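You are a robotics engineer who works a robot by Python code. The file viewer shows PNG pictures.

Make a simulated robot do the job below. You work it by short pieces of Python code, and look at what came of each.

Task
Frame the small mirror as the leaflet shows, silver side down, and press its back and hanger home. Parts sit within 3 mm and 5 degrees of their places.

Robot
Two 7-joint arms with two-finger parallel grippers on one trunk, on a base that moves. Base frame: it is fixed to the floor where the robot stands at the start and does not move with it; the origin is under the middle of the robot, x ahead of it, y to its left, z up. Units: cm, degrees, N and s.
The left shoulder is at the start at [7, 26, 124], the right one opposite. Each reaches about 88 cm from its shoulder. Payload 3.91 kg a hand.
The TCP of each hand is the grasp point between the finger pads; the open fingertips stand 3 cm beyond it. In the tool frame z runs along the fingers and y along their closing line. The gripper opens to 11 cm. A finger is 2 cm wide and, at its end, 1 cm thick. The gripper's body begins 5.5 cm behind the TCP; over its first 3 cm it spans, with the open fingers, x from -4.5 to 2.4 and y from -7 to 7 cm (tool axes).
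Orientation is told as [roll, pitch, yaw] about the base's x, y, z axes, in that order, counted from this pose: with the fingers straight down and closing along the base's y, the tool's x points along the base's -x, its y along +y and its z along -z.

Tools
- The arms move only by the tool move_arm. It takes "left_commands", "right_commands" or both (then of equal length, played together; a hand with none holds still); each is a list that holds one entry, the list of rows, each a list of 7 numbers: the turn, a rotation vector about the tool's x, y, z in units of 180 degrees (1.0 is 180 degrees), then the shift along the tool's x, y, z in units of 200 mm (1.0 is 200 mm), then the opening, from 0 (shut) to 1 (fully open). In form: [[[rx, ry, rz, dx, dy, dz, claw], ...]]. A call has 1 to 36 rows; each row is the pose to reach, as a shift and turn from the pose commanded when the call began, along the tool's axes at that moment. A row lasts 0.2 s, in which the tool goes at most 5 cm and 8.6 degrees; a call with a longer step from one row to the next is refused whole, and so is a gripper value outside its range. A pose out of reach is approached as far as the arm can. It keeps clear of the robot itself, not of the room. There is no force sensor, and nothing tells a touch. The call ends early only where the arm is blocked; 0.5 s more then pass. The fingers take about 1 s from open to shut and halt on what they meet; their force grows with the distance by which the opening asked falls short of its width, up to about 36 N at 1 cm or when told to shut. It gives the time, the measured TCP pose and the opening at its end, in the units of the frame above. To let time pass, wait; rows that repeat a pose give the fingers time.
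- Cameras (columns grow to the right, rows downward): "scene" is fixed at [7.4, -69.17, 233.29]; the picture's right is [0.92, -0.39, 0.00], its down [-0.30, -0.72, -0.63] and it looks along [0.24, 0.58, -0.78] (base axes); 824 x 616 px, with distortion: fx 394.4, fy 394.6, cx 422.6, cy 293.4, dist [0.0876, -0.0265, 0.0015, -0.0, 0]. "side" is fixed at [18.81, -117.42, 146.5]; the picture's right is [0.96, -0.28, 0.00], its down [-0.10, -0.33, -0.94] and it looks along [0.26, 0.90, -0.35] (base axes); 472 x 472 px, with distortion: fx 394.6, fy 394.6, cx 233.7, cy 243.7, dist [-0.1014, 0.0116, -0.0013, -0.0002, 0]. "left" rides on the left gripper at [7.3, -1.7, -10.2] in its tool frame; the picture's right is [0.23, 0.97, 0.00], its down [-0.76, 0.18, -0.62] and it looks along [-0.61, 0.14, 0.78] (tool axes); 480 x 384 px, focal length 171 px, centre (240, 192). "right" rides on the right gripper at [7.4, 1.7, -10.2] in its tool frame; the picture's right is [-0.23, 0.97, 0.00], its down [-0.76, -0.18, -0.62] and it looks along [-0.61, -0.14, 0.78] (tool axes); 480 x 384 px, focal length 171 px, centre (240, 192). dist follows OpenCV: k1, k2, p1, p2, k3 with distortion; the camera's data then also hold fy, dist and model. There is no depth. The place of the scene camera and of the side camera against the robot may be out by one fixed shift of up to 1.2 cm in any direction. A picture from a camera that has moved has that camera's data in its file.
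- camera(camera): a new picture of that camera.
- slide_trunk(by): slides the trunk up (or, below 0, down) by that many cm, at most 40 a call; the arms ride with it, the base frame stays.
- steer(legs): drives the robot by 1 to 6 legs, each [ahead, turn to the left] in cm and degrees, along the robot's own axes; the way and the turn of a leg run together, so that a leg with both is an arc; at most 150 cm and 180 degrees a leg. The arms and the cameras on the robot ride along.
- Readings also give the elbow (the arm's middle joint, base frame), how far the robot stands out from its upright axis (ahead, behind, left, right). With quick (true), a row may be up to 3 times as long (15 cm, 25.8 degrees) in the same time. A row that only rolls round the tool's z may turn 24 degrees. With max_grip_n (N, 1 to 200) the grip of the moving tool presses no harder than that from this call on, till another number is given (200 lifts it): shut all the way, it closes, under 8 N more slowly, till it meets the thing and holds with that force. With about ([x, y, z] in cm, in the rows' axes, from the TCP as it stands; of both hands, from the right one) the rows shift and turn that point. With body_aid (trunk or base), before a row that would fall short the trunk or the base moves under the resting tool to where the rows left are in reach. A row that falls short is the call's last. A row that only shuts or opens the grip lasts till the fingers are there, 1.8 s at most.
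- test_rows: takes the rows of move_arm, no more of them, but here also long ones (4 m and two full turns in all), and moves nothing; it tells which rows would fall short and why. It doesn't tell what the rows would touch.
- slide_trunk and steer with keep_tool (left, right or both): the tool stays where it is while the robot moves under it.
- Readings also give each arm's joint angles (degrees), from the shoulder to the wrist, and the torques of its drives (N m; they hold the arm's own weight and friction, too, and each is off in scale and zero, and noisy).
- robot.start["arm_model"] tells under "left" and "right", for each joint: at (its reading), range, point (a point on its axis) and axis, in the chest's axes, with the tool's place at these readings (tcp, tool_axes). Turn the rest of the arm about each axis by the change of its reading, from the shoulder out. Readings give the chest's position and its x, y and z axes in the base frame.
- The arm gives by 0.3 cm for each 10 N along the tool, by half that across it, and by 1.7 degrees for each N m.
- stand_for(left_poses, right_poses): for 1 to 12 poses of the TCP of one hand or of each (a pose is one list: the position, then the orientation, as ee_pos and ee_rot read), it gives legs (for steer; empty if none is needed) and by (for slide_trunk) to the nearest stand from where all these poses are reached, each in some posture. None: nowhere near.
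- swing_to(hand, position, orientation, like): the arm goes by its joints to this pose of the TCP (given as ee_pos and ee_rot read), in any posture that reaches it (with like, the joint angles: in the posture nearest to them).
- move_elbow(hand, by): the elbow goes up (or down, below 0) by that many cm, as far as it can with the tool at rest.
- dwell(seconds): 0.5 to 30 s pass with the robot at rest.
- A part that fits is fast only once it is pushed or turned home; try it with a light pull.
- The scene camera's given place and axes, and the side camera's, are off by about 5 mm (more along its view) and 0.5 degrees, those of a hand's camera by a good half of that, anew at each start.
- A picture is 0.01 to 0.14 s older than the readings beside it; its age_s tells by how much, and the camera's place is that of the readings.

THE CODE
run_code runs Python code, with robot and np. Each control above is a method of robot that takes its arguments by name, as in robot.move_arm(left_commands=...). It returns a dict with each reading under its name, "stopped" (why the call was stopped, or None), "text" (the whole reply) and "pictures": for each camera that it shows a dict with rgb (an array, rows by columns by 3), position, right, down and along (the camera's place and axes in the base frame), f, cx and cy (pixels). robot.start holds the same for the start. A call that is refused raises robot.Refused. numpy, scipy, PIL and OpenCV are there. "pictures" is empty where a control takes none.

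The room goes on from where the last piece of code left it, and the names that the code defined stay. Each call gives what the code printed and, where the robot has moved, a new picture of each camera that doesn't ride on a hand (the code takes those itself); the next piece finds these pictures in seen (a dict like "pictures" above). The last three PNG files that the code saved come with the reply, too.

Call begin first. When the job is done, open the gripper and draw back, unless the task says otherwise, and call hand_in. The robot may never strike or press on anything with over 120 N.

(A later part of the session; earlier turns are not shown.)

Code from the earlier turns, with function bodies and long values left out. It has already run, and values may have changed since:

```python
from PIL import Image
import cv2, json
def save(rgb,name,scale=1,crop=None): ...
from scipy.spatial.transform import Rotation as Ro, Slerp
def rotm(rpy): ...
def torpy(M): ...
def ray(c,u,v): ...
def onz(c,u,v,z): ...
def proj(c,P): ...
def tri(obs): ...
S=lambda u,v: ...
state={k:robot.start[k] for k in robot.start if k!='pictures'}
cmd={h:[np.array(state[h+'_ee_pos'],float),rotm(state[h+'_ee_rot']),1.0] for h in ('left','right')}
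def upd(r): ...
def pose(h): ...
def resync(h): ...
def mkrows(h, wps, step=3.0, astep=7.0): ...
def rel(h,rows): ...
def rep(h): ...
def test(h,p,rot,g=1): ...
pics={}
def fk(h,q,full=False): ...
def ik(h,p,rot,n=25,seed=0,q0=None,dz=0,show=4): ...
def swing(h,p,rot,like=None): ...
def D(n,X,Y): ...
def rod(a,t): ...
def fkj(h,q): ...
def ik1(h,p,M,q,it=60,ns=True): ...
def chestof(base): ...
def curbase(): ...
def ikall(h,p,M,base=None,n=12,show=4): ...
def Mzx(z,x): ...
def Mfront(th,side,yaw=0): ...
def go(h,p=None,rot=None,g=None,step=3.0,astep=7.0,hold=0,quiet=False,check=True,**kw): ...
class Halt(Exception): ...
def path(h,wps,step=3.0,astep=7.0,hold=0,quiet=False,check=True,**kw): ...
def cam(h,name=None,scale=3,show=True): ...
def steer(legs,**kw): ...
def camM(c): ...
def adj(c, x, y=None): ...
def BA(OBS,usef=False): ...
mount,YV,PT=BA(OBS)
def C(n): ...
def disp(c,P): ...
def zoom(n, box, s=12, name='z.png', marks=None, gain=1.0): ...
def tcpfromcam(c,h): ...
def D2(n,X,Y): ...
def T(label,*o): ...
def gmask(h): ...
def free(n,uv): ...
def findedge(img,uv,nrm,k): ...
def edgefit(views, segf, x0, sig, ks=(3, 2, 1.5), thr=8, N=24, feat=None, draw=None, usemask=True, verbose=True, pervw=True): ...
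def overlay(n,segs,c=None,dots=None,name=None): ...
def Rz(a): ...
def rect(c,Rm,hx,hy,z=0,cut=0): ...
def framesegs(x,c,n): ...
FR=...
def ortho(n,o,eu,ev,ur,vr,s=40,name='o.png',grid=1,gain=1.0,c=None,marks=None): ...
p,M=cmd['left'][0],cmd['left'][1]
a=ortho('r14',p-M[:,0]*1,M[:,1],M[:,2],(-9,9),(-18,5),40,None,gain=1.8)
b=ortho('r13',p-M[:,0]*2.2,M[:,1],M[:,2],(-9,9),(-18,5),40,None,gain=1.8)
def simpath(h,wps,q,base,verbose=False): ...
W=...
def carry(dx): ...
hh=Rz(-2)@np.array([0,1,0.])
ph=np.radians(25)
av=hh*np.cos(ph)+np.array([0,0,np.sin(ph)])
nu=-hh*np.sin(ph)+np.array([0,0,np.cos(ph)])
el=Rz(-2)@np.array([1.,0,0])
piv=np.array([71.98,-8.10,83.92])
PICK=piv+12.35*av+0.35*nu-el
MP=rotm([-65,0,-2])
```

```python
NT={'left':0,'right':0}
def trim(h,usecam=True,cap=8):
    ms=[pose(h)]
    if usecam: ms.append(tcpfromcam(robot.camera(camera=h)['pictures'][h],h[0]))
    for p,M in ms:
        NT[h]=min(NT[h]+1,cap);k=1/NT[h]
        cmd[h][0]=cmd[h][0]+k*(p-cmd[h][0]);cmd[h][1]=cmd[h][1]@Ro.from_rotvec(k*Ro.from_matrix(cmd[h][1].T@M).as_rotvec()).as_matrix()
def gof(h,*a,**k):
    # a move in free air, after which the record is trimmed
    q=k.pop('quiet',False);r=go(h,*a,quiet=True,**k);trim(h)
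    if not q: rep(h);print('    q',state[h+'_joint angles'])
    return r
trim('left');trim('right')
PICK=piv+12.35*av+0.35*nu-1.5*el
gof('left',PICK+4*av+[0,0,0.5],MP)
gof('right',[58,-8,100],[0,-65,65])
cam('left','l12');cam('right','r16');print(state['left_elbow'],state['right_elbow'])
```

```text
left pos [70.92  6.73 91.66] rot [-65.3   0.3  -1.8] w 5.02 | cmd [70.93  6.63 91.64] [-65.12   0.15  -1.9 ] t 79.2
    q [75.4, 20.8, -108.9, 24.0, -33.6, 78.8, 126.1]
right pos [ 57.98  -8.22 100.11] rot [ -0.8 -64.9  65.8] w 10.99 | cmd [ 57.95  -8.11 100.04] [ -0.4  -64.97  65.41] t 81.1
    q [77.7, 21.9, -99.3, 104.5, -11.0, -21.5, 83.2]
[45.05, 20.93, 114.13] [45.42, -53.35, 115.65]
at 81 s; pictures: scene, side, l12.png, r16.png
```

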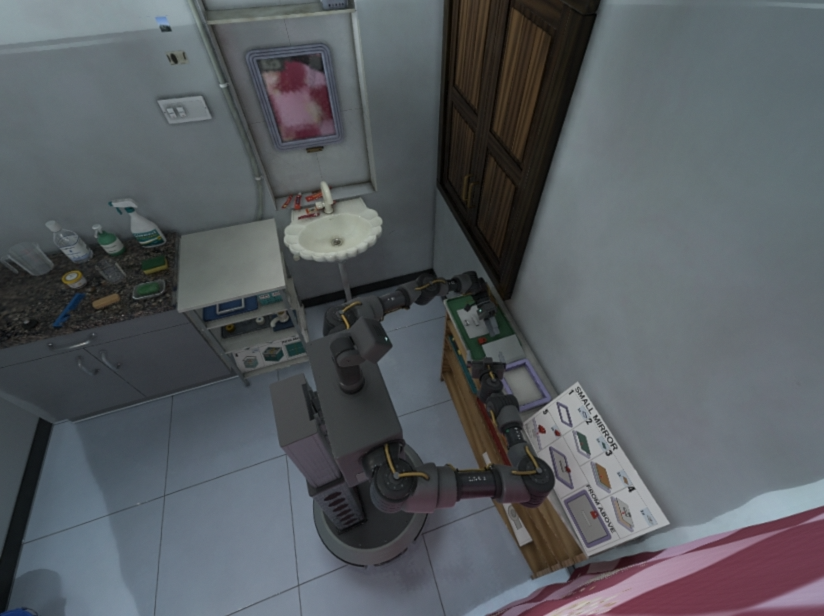

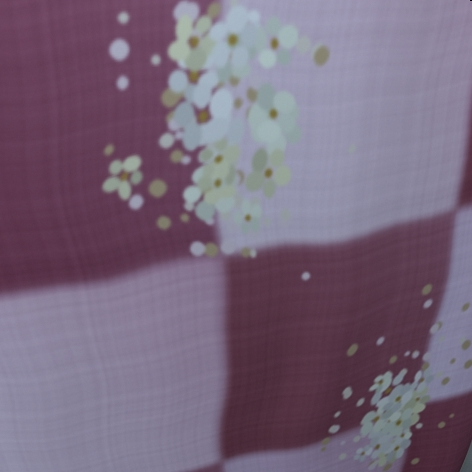

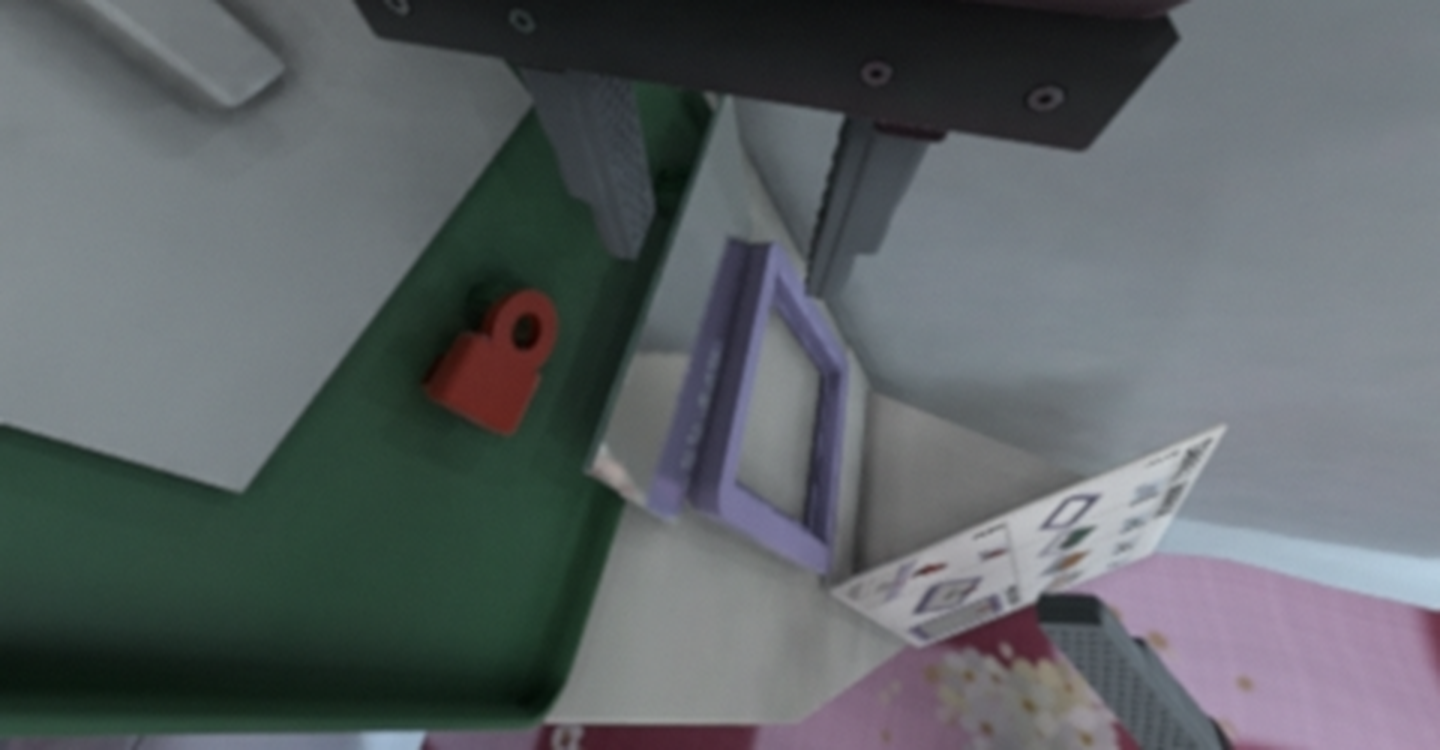

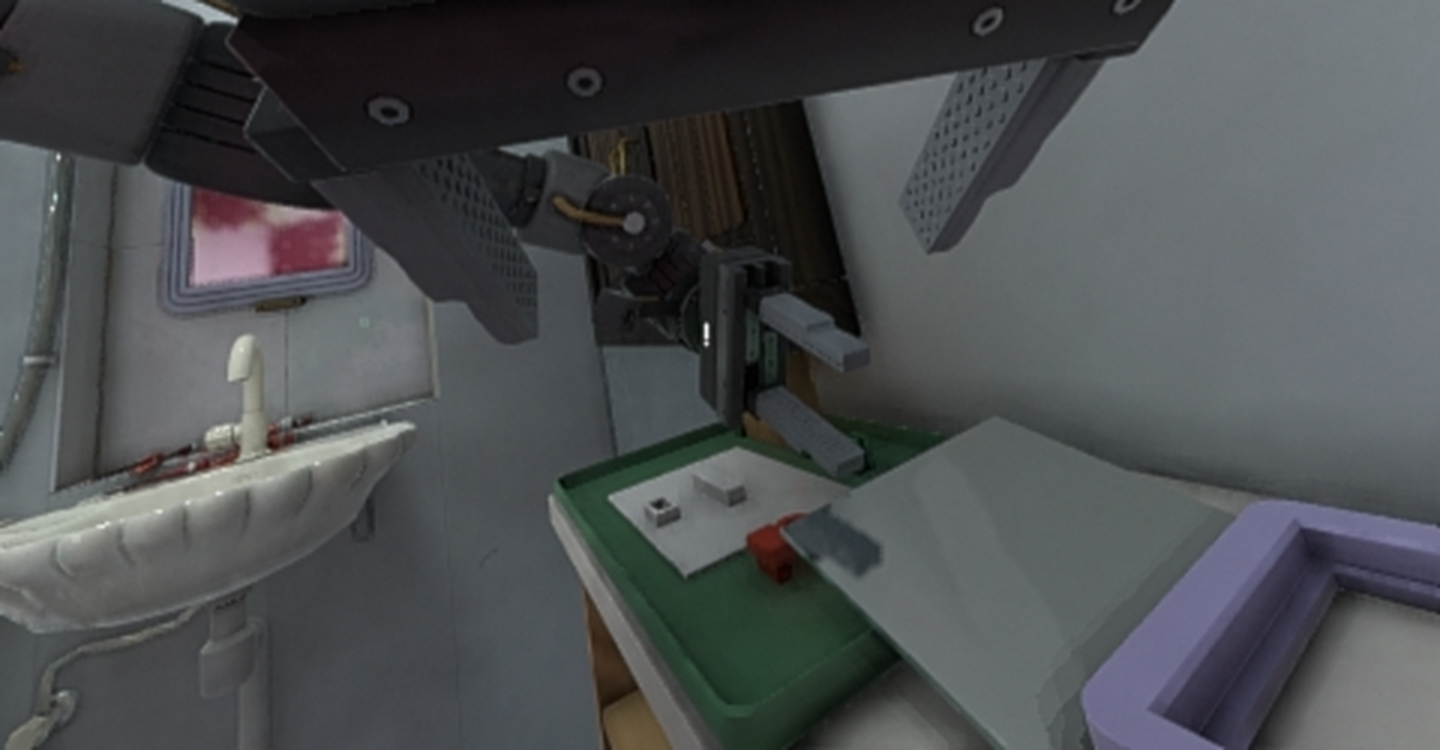

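```python
gof('left',PICK+2.6*av,MP,step=1);cam('left','l13')
c=adj(pics['l13'],mount['l']);print(disp(c,[PT['m_nl'],PT['m_fl'],PT['m_nr']]))
overlay('l13',[(PT['m_nl'],PT['m_fl']),(PT['m_nl'],PT['m_nr'])],name='l13')
gof('left',PICK,MP,step=0.7);cam('left','l14');cam('right','r17');
```

```text
left pos [71.02  5.24 90.59] rot [-64.8   0.1  -1.7] w 5.02 | cmd [70.98  5.31 90.55] [-64.94   0.02  -1.9 ] t 82.0
    q [74.3, 19.5, -108.4, 23.7, -31.8, 77.2, 127.2]
[[589.71 469.73]
 [736.66  62.91]
 [684.96 531.5 ]]
left pos [70.95  3.05 89.34] rot [-65.   -0.3  -2.2] w 5.02 | cmd [70.88  2.98 89.43] [-65.    -0.08  -2.06] t 83.2
    q [73.0, 17.5, -107.4, 23.1, -31.1, 75.6, 127.1]
at 83 s; pictures: scene, side, l13.png, l14.png, r17.png
```

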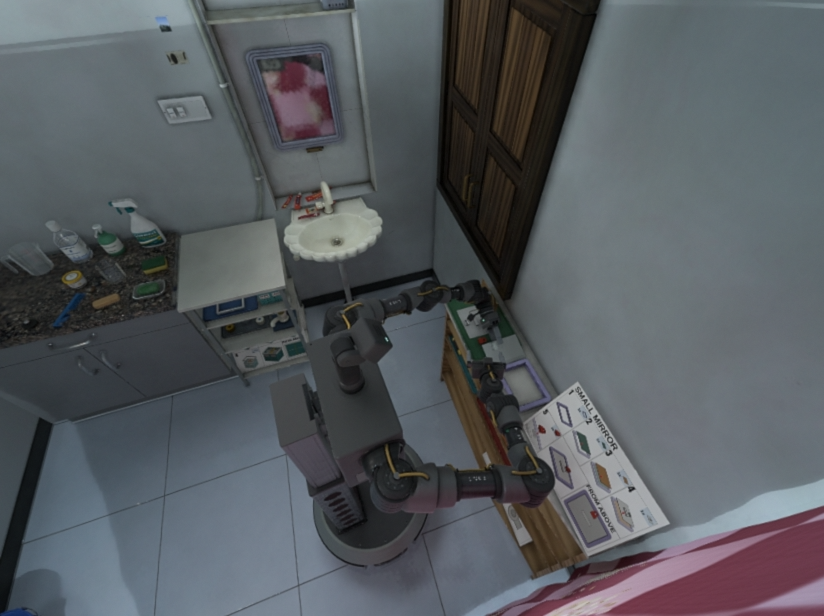

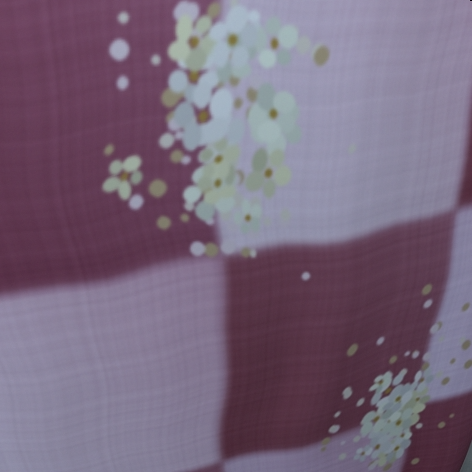

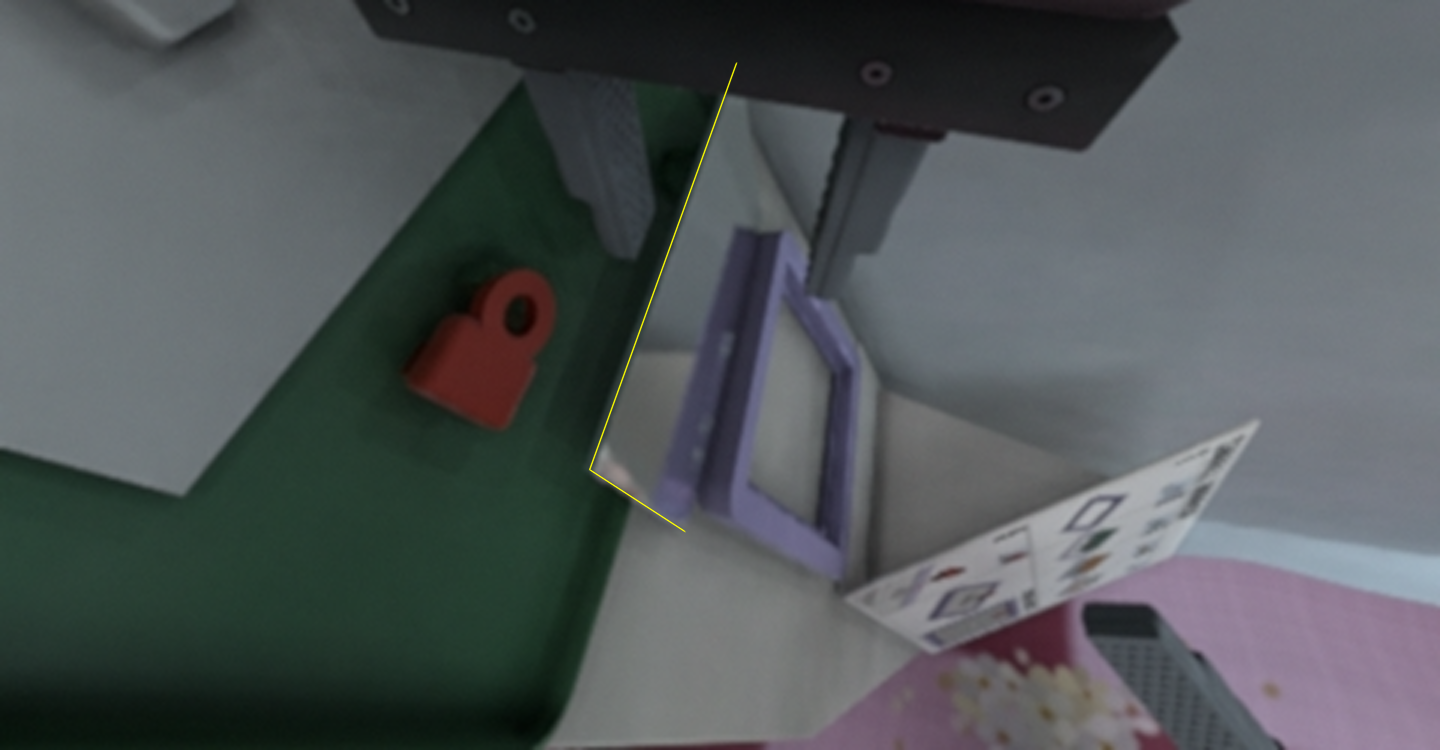

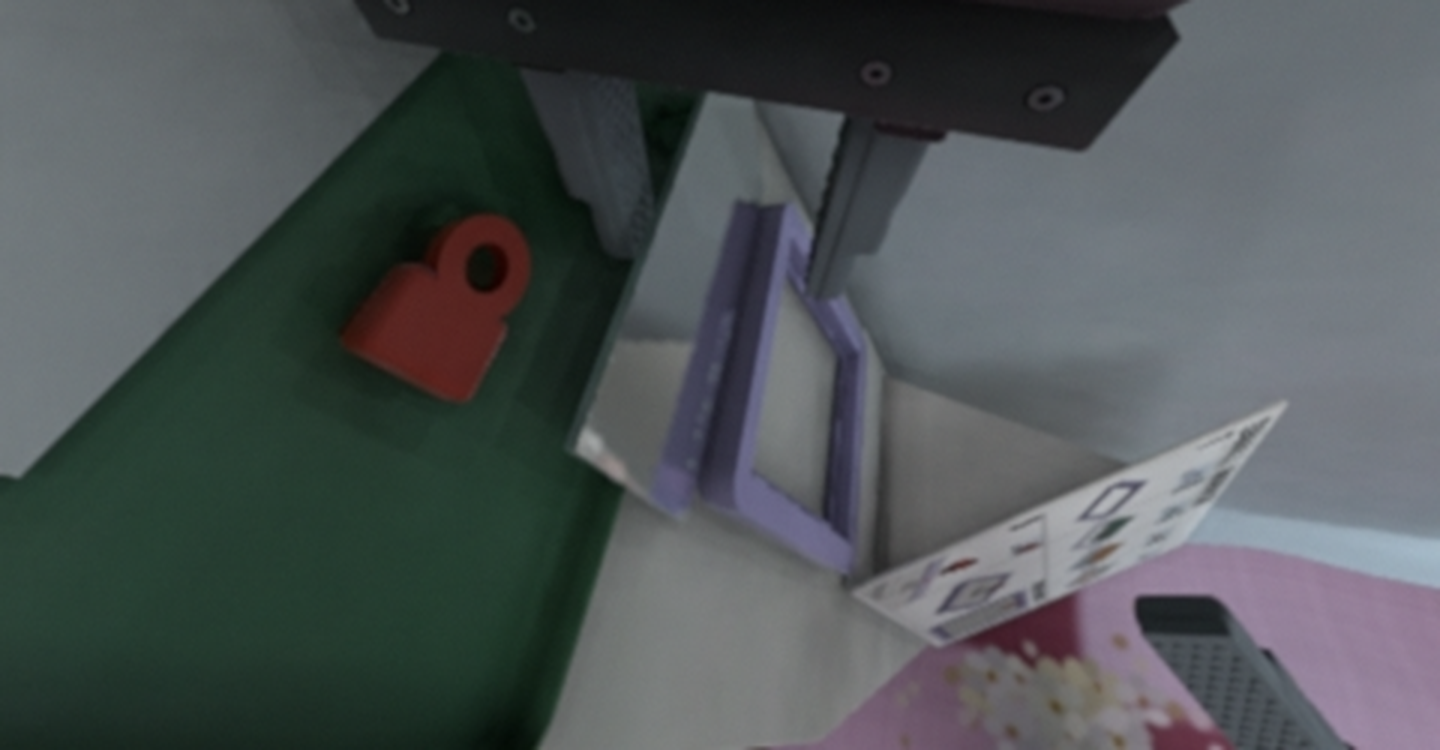

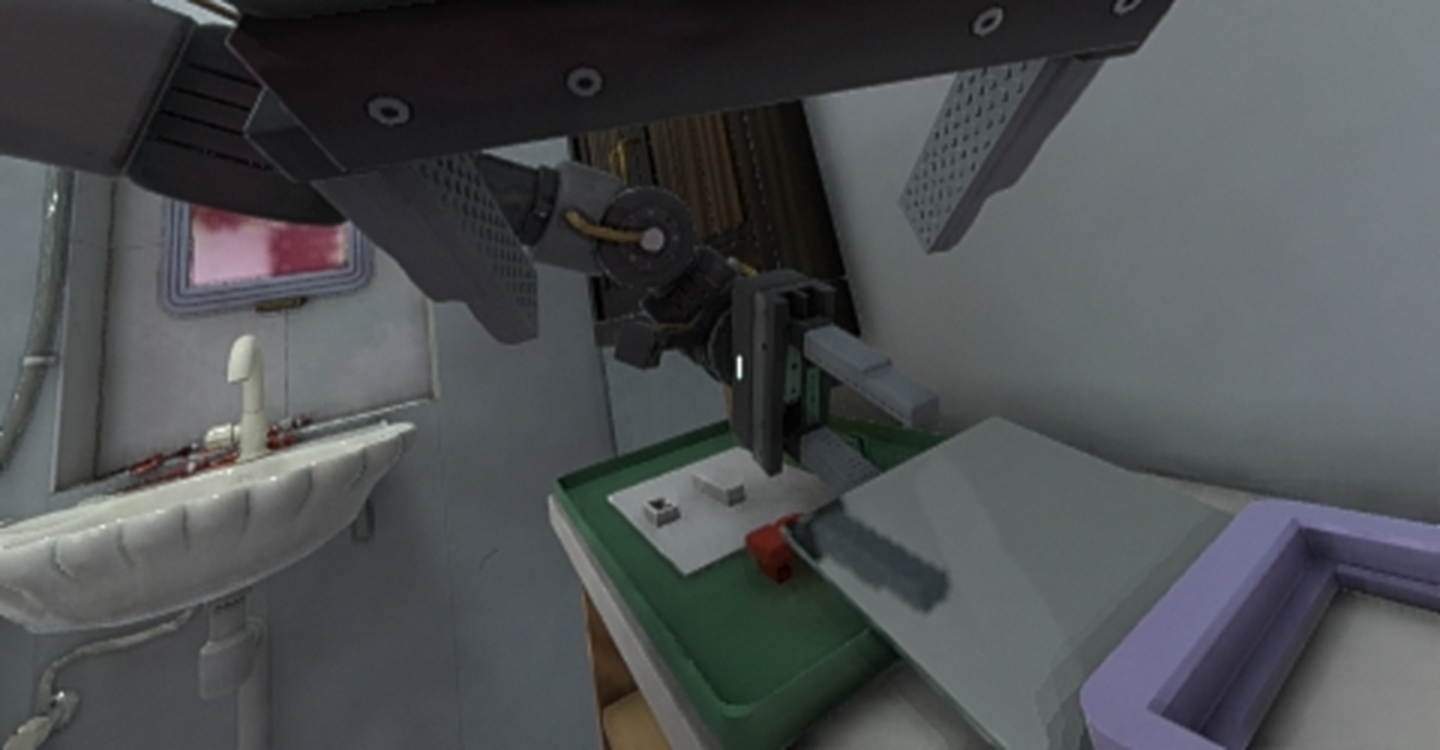

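```python
def grip(h,w1,rate=0.4,hold=3,**kw):
    w0=cmd[h][2]*11;n=max(1,int(abs(w1-w0)/rate));p,M=cmd[h][0],cmd[h][1]
    rows=[[0,0,0,0,0,0,float((w0+(w1-w0)*i/n)/11)] for i in range(1,n+1)];rows+=[rows[-1]]*hold
    r=upd(robot.move_arm(**{h+'_commands':[rows[:36]]},**kw));cmd[h][2]=w1/11
    if r['stopped']: print(r['text'])
    rep(h);return r
grip('left',1.2,max_grip_n=25);cam('right','r18')
grip('left',0.0);cam('left','l15');cam('right','r19');
```

```text
left pos [70.93  3.08 89.32] rot [-65.    0.   -2.1] w 1.25 | cmd [70.88  2.98 89.43] [-65.    -0.08  -2.06] t 86.4
left pos [70.91  3.07 89.32] rot [-65.   0.  -2.] w 0.24 | cmd [70.88  2.98 89.43] [-65.    -0.08  -2.06] t 88.1
at 88 s; pictures: scene, side, r18.png, l15.png, r19.png
```

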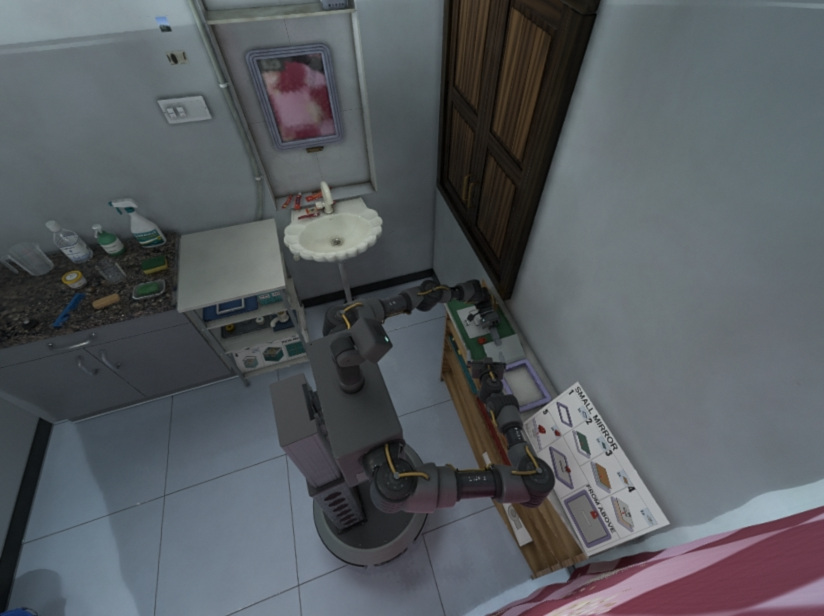

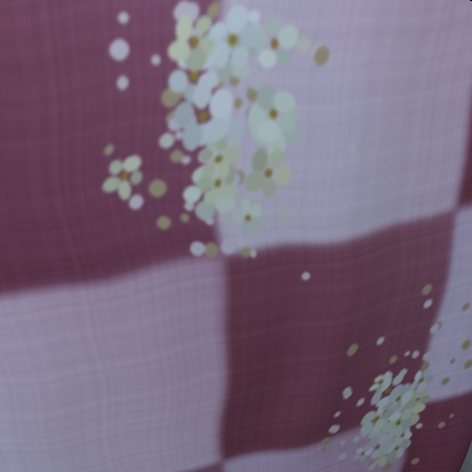

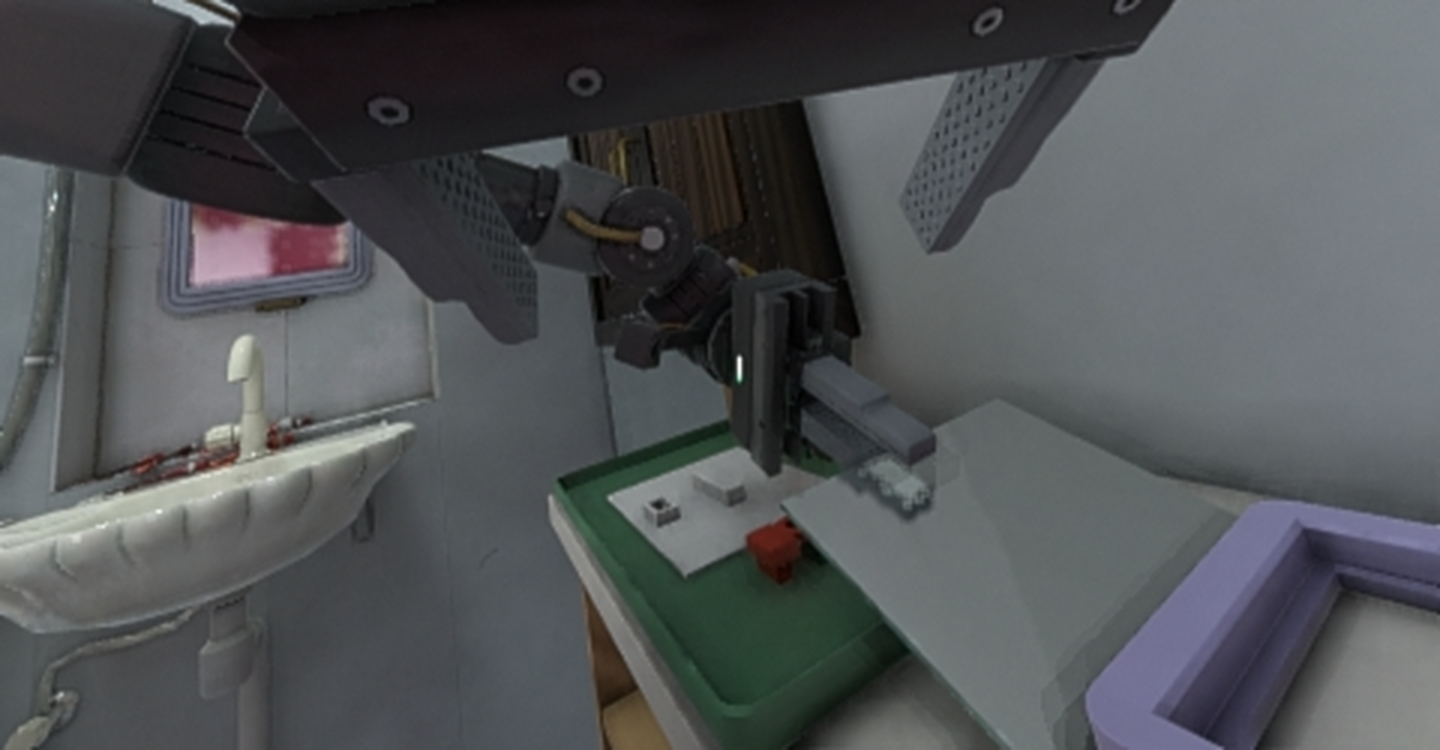

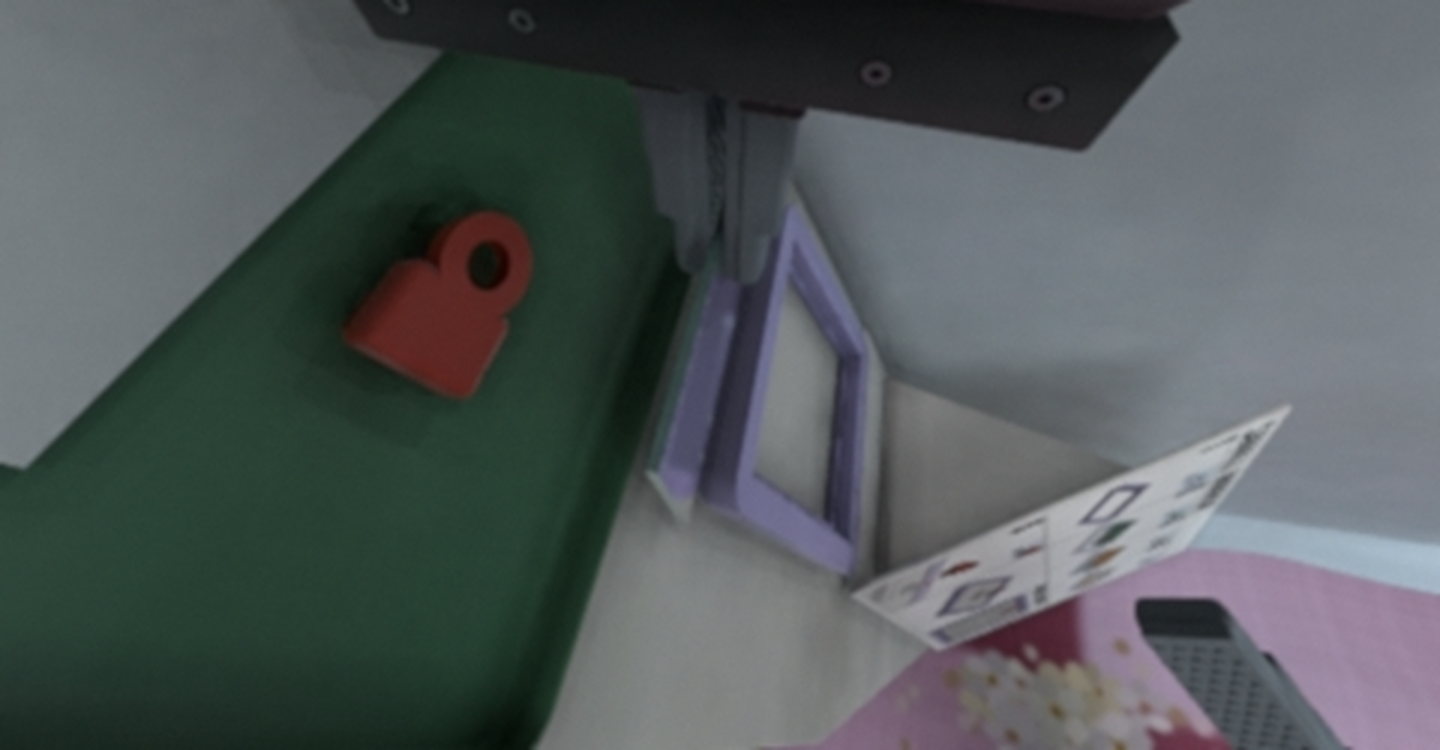

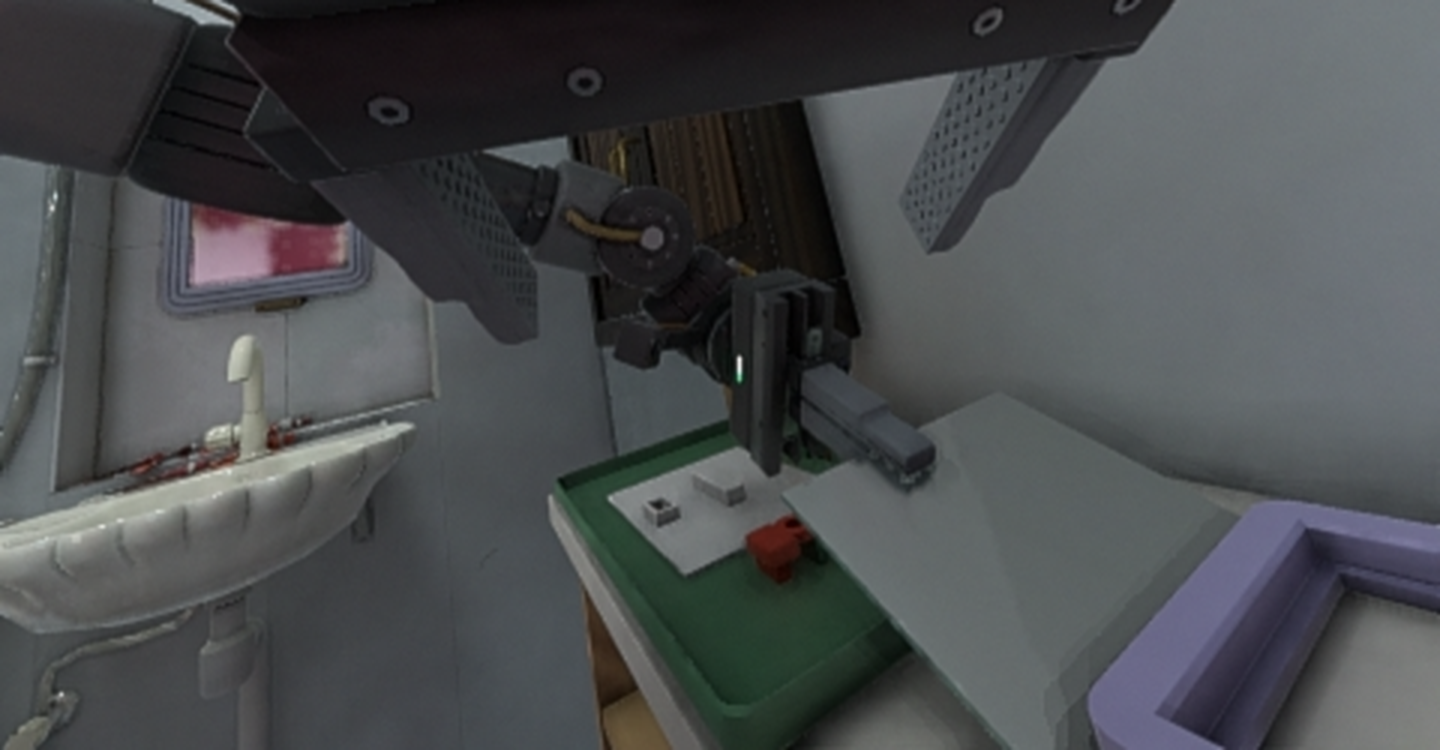

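```python
gof('right',[54,-24,104],[0,-50,65])
go('left',PICK+1.0*av+[0,0,0.3],MP,step=0.4)
gof('left',PICK+1.0*av+[-1,0,6],MP,step=1)
gof('left',[66,4,102],[-55,0,-2],step=1.5,astep=3)
cam('left','l16');cam('right','r20');
```

```text
right pos [ 53.83 -23.94 103.82] rot [  0.6 -50.3  64.4] w 10.99 | cmd [ 53.95 -24.   103.95] [  0.19 -50.1   64.8 ] t 89.7
    q [92.3, 42.2, -100.9, 122.5, -31.2, -13.7, 97.2]
left pos [70.85  3.97 90.12] rot [-64.8   0.   -2.1] w 0.24 | cmd [70.9   3.9  90.18] [-65.   0.  -2.] t 91.1
    q [73.9, 18.6, -107.6, 24.1, -32.5, 75.8, 126.5]
left pos [69.86  4.06 95.95] rot [-65.3   0.2  -2. ] w 0.24 | cmd [69.9   3.92 95.9 ] [-65.05   0.05  -1.99] t 92.7
    q [78.8, 27.2, -97.3, 41.6, -45.7, 64.3, 122.0]
left pos [ 65.99   4.11 102.  ] rot [-55.1   0.   -2.1] w 0.24 | cmd [ 65.98   4.02 102.  ] [-55.03   0.    -2.02] t 94.2
    q [83.6, 38.1, -86.4, 67.9, -56.5, 42.8, 128.9]
at 94 s; pictures: scene, side, l16.png, r20.png
```

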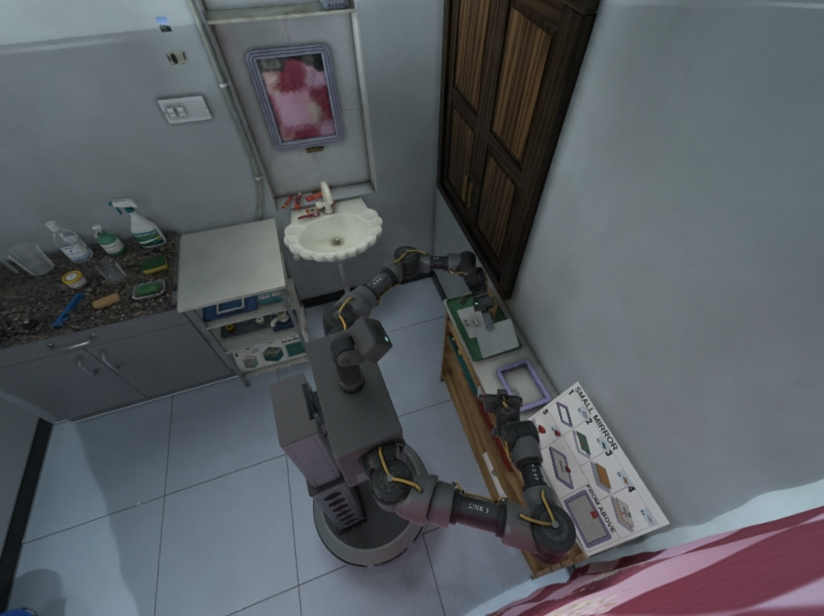

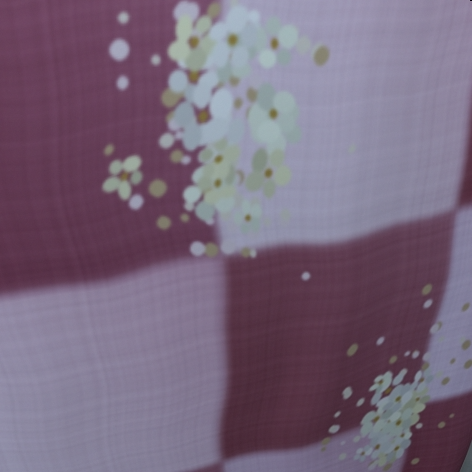

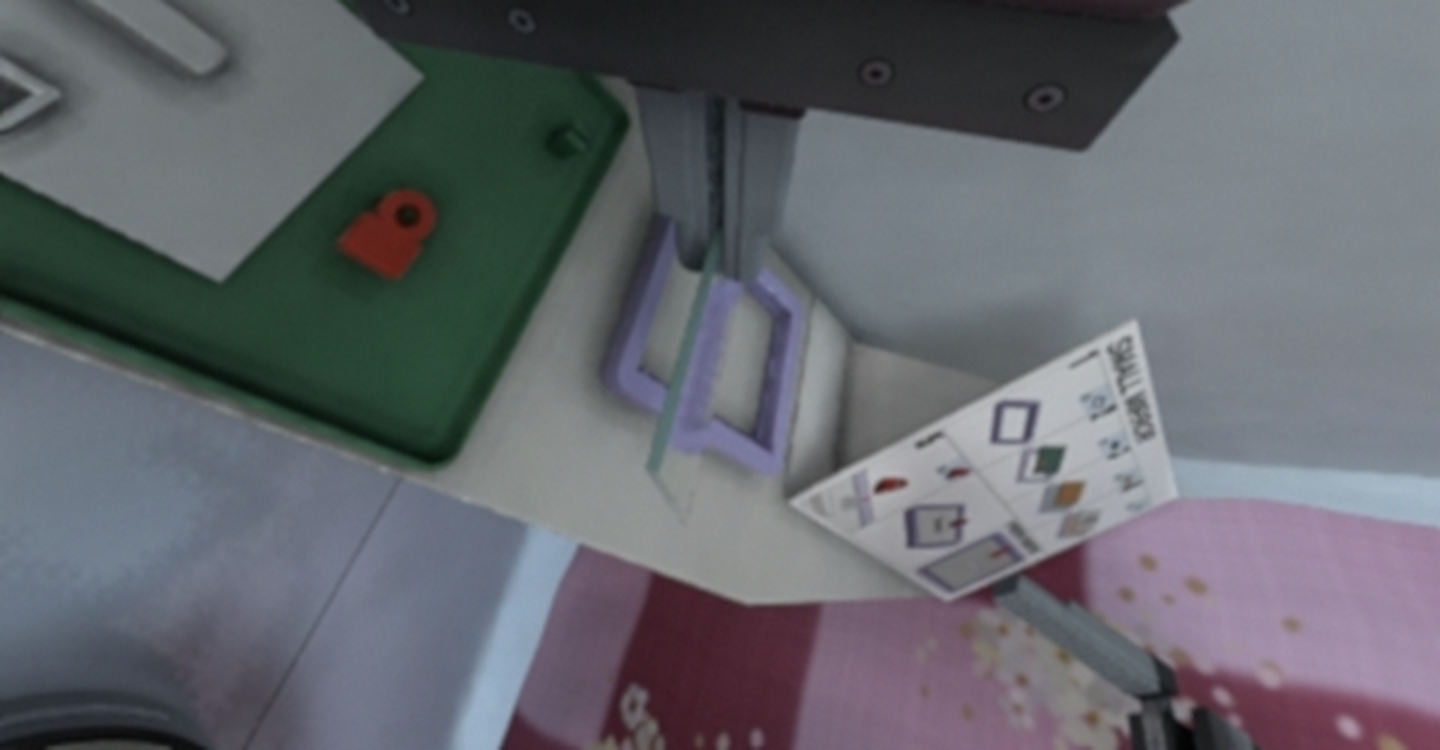

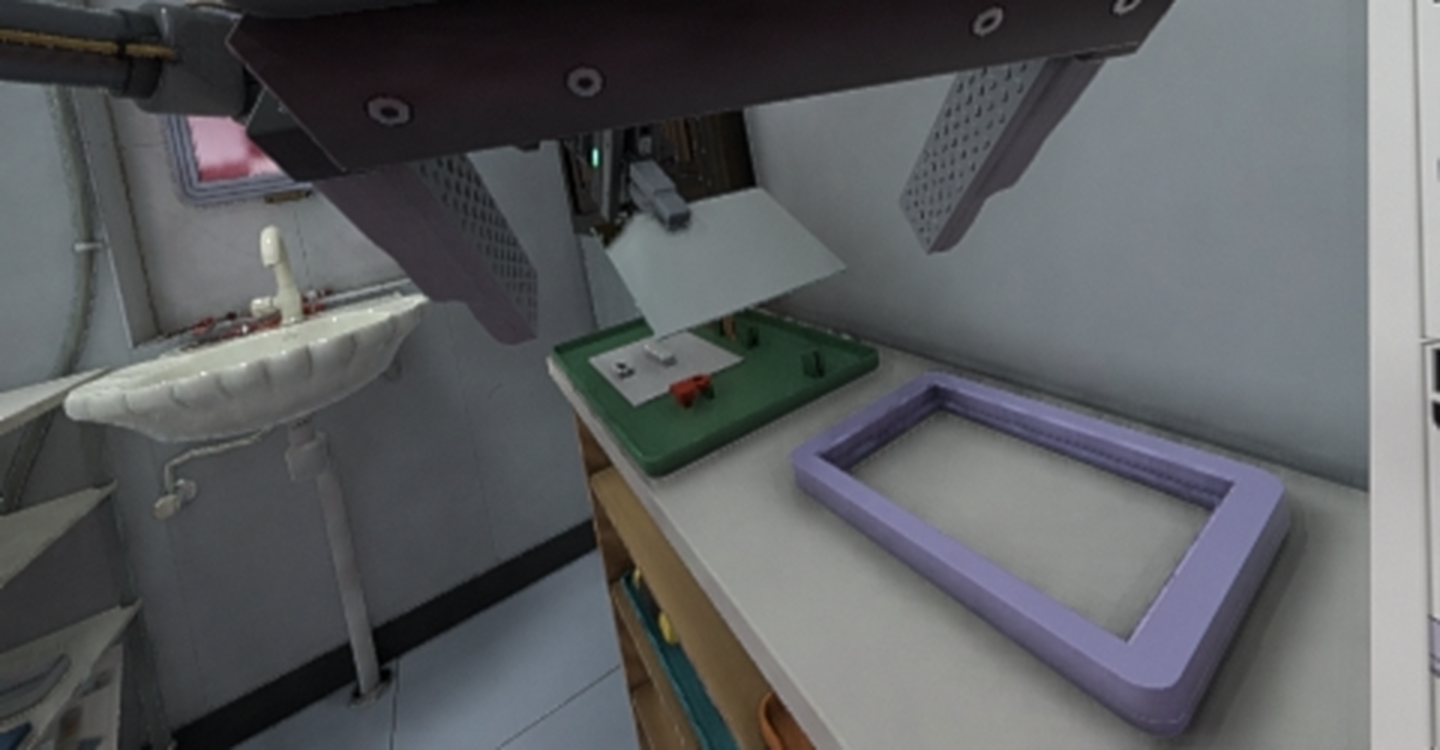

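```python
print(state['right_elbow'],state['stands out'])
gof('right',[56,-32,108],[0,-10,55]);print(state['right_elbow'],state['stands out'])
gof('left',[63,2,107],[-5,0,0],step=1.5,astep=4)
cam('left','l17')
gof('left',[61,-3,107],[0,0,-92],step=1.5,astep=5)
cam('left','l18');cam('right','r21');
```

```text
[40.29, -65.15, 124.74] [68.9, 28.4, 53.9, 56.2]
right pos [ 56.14 -31.86 107.97] rot [ 0.1 -9.8 54.9] w 10.99 | cmd [ 56.02 -31.97 107.99] [ 0.02 -9.94 54.98] t 96.0
    q [114.9, 26.9, -108.3, 106.6, -68.0, 15.3, 116.2]
[42.27, -56.33, 137.89] [68.9, 28.4, 54.0, 47.5]
left pos [ 62.96   2.01 106.96] rot [-5.  -0.2 -0.2] w 0.24 | cmd [ 63.     2.01 106.99] [-5.   -0.06 -0.04] t 99.2
    q [110.1, 20.1, -109.7, 80.7, -75.9, 22.9, 150.6]
left pos [ 60.94  -3.04 107.03] rot [ -0.2   0.3 -92. ] w 0.24 | cmd [ 61.    -3.01 107.01] [ -0.03   0.07 -92.  ] t 103.4
    q [118.6, 9.5, -124.6, 85.8, -62.8, 30.1, 72.9]
at 103 s; pictures: scene, side, l17.png, l18.png, r21.png
```

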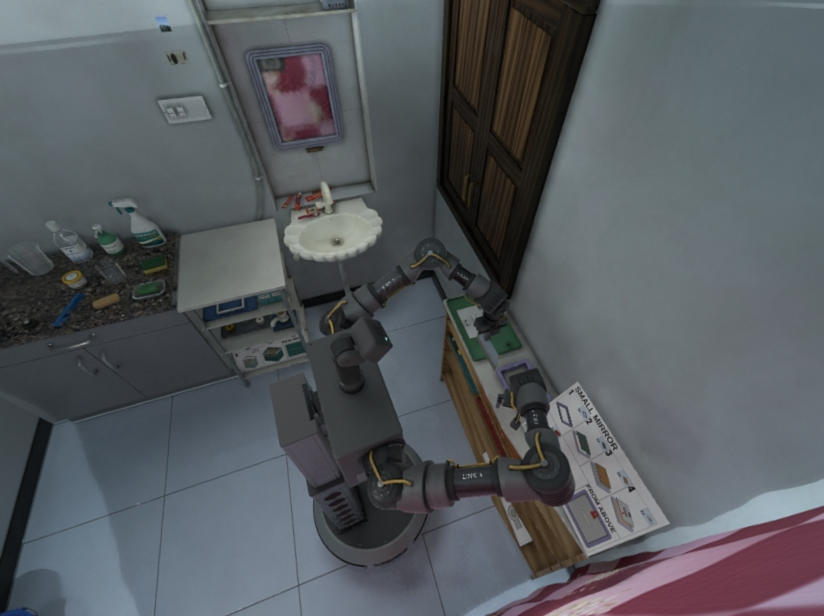

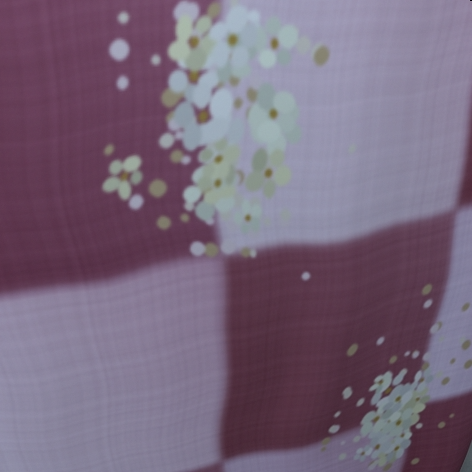

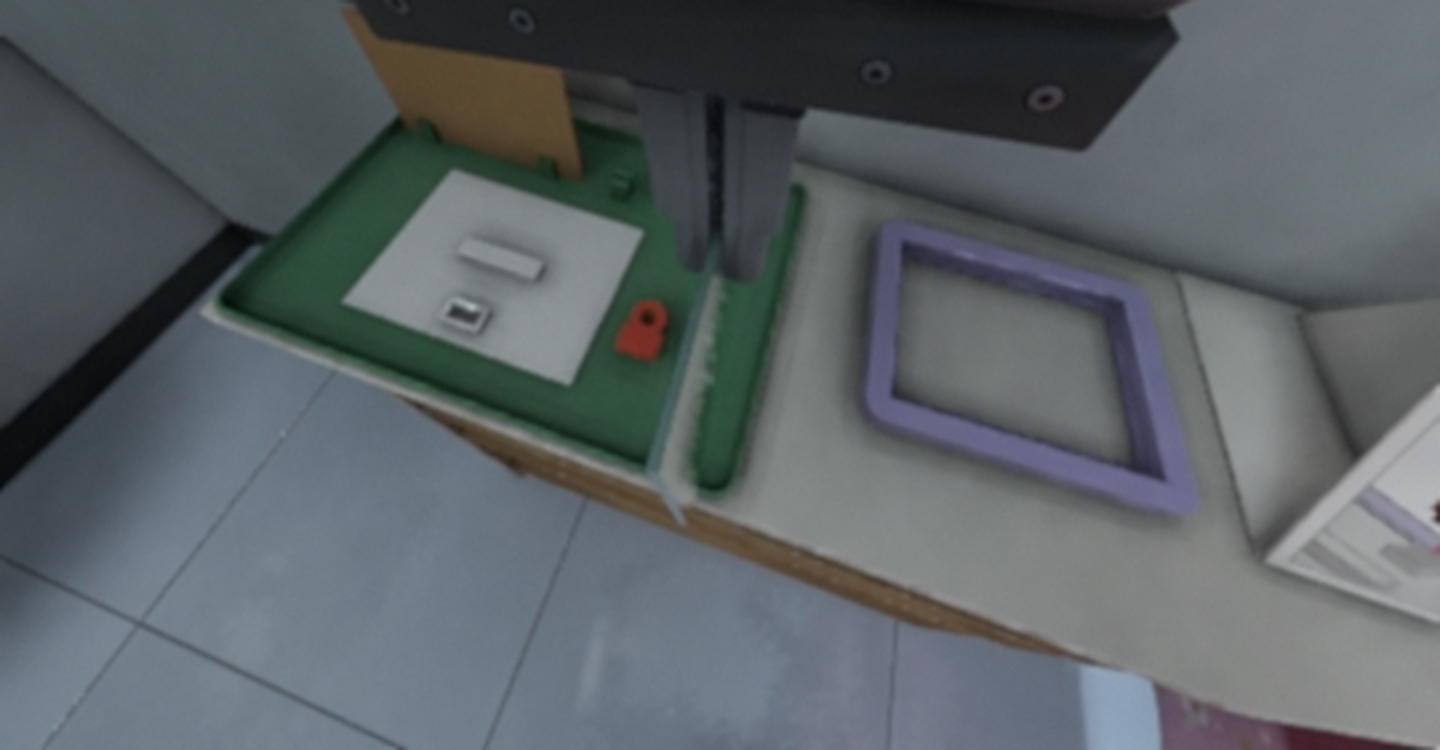

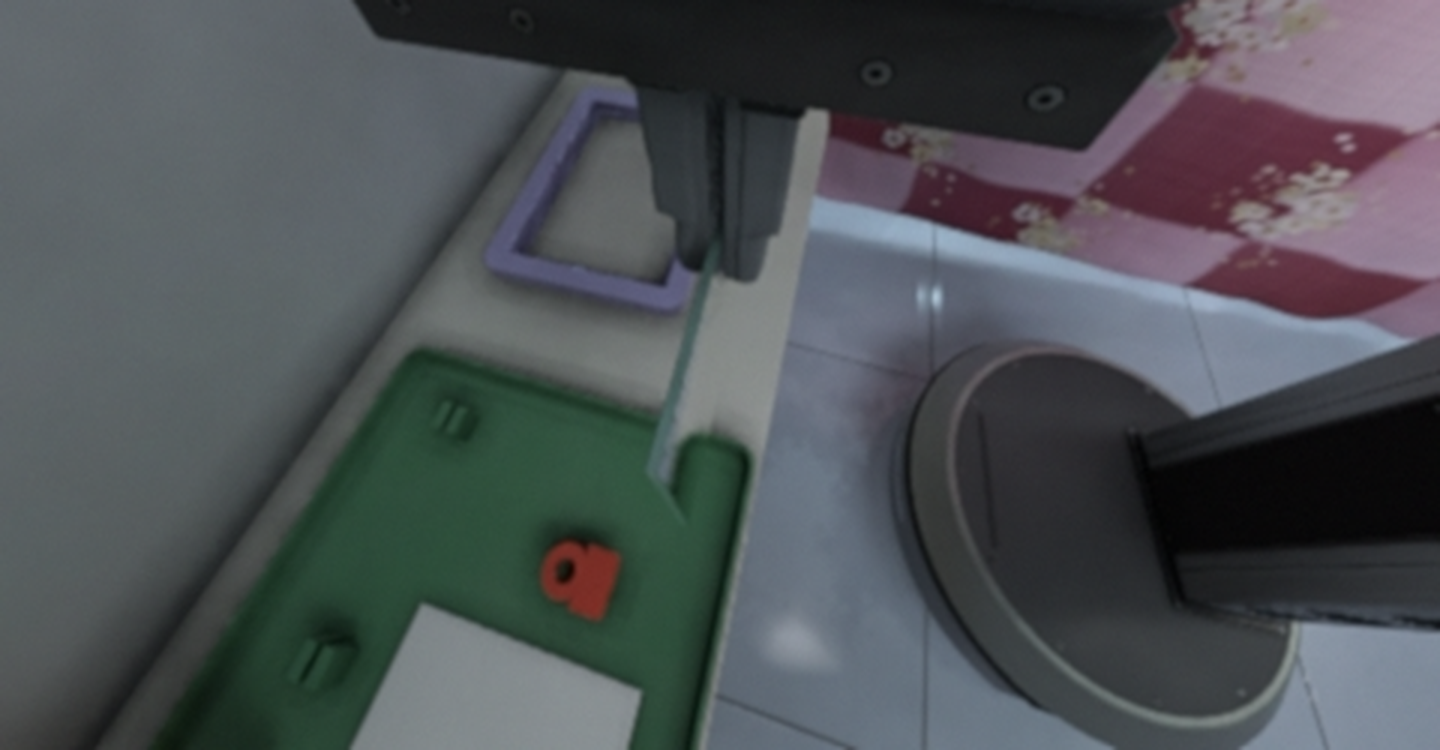

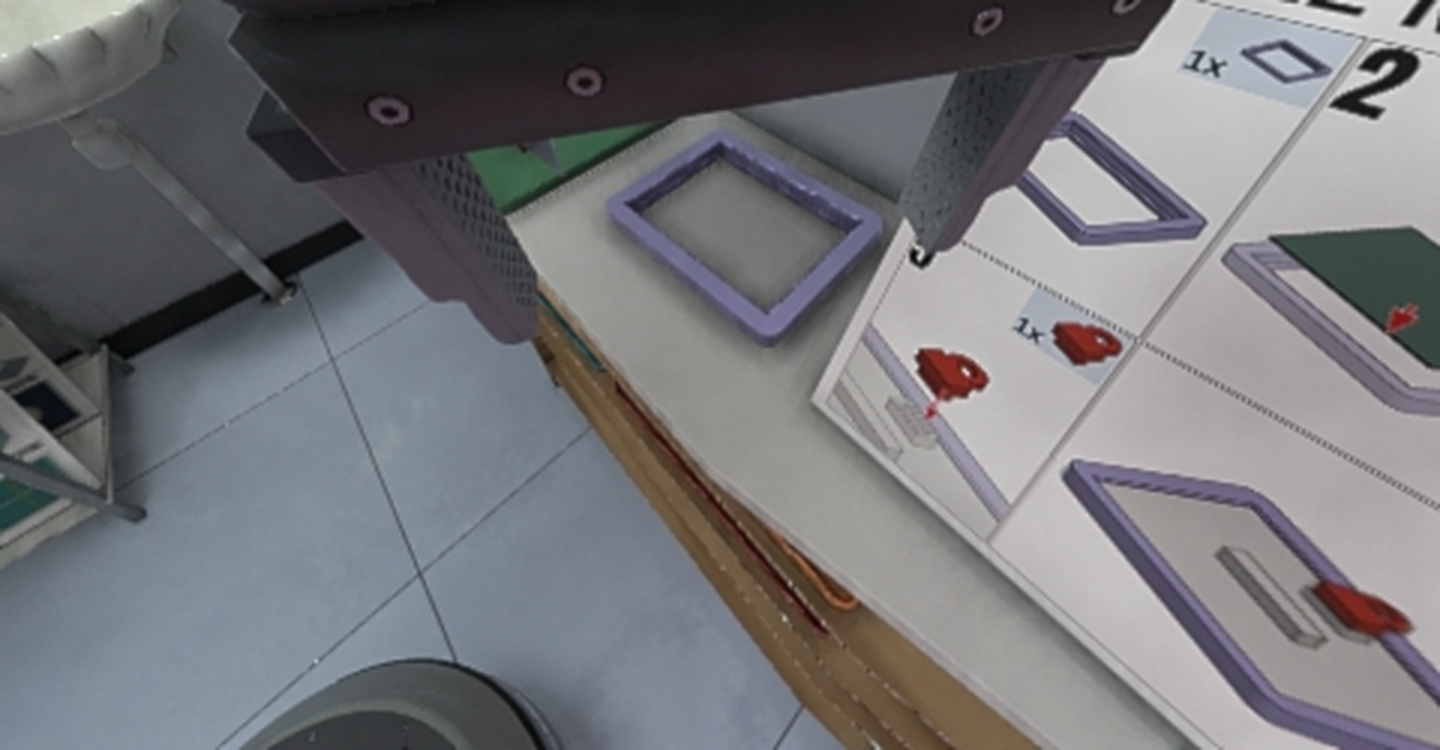

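```python
FRD=FR[3:].copy()
def fitframe(views,x0,draw=None,**k):
    return edgefit(views,lambda x,c,n:framesegs(np.r_[x,FRD],c,n),x0,[1,1,3],draw=draw,**k)
F=fitframe(['r20','r21','l17'],FR[:3])
gof('right',[57,-34,109],[0,-10,55])
gof('left',[61,-8,102],Mfront(55,1,-2.5),step=1.5,astep=4)
gof('left',[61,-15,94],Mfront(28,1,-2.5),step=1.5,astep=4);print(state['left_elbow'])
cam('left','l19');cam('right','r22');
```

```text
n 259 med px 0.14 
 x [ 71.84 -17.87  -2.46] 
 sd [0.08 0.08 0.2 ]
right pos [ 56.96 -33.92 108.87] rot [ 0.1 -9.9 54.8] w 10.99 | cmd [ 56.98 -33.98 108.98] [ 0.02 -9.96 54.98] t 104.3
    q [116.3, 28.7, -109.8, 104.7, -68.0, 17.0, 112.4]
left pos [ 60.99  -7.89 102.02] rot [ 35.1   0.  -92.5] w 0.24 | cmd [ 61.    -7.98 102.02] [ 35.04   0.01 -92.51] t 106.6
    q [115.2, 5.6, -125.6, 109.6, -56.4, -21.3, 98.4]
left pos [ 61.1  -15.08  94.08] rot [ 62.    0.  -92.5] w 0.24 | cmd [ 61.03 -15.03  94.02] [ 62.01   0.01 -92.5 ] t 108.7
    q [96.8, -15.3, -133.6, 99.7, -76.9, -56.7, 127.7]
[45.95, -2.11, 126.19]
at 109 s; pictures: scene, side, l19.png, r22.png
```

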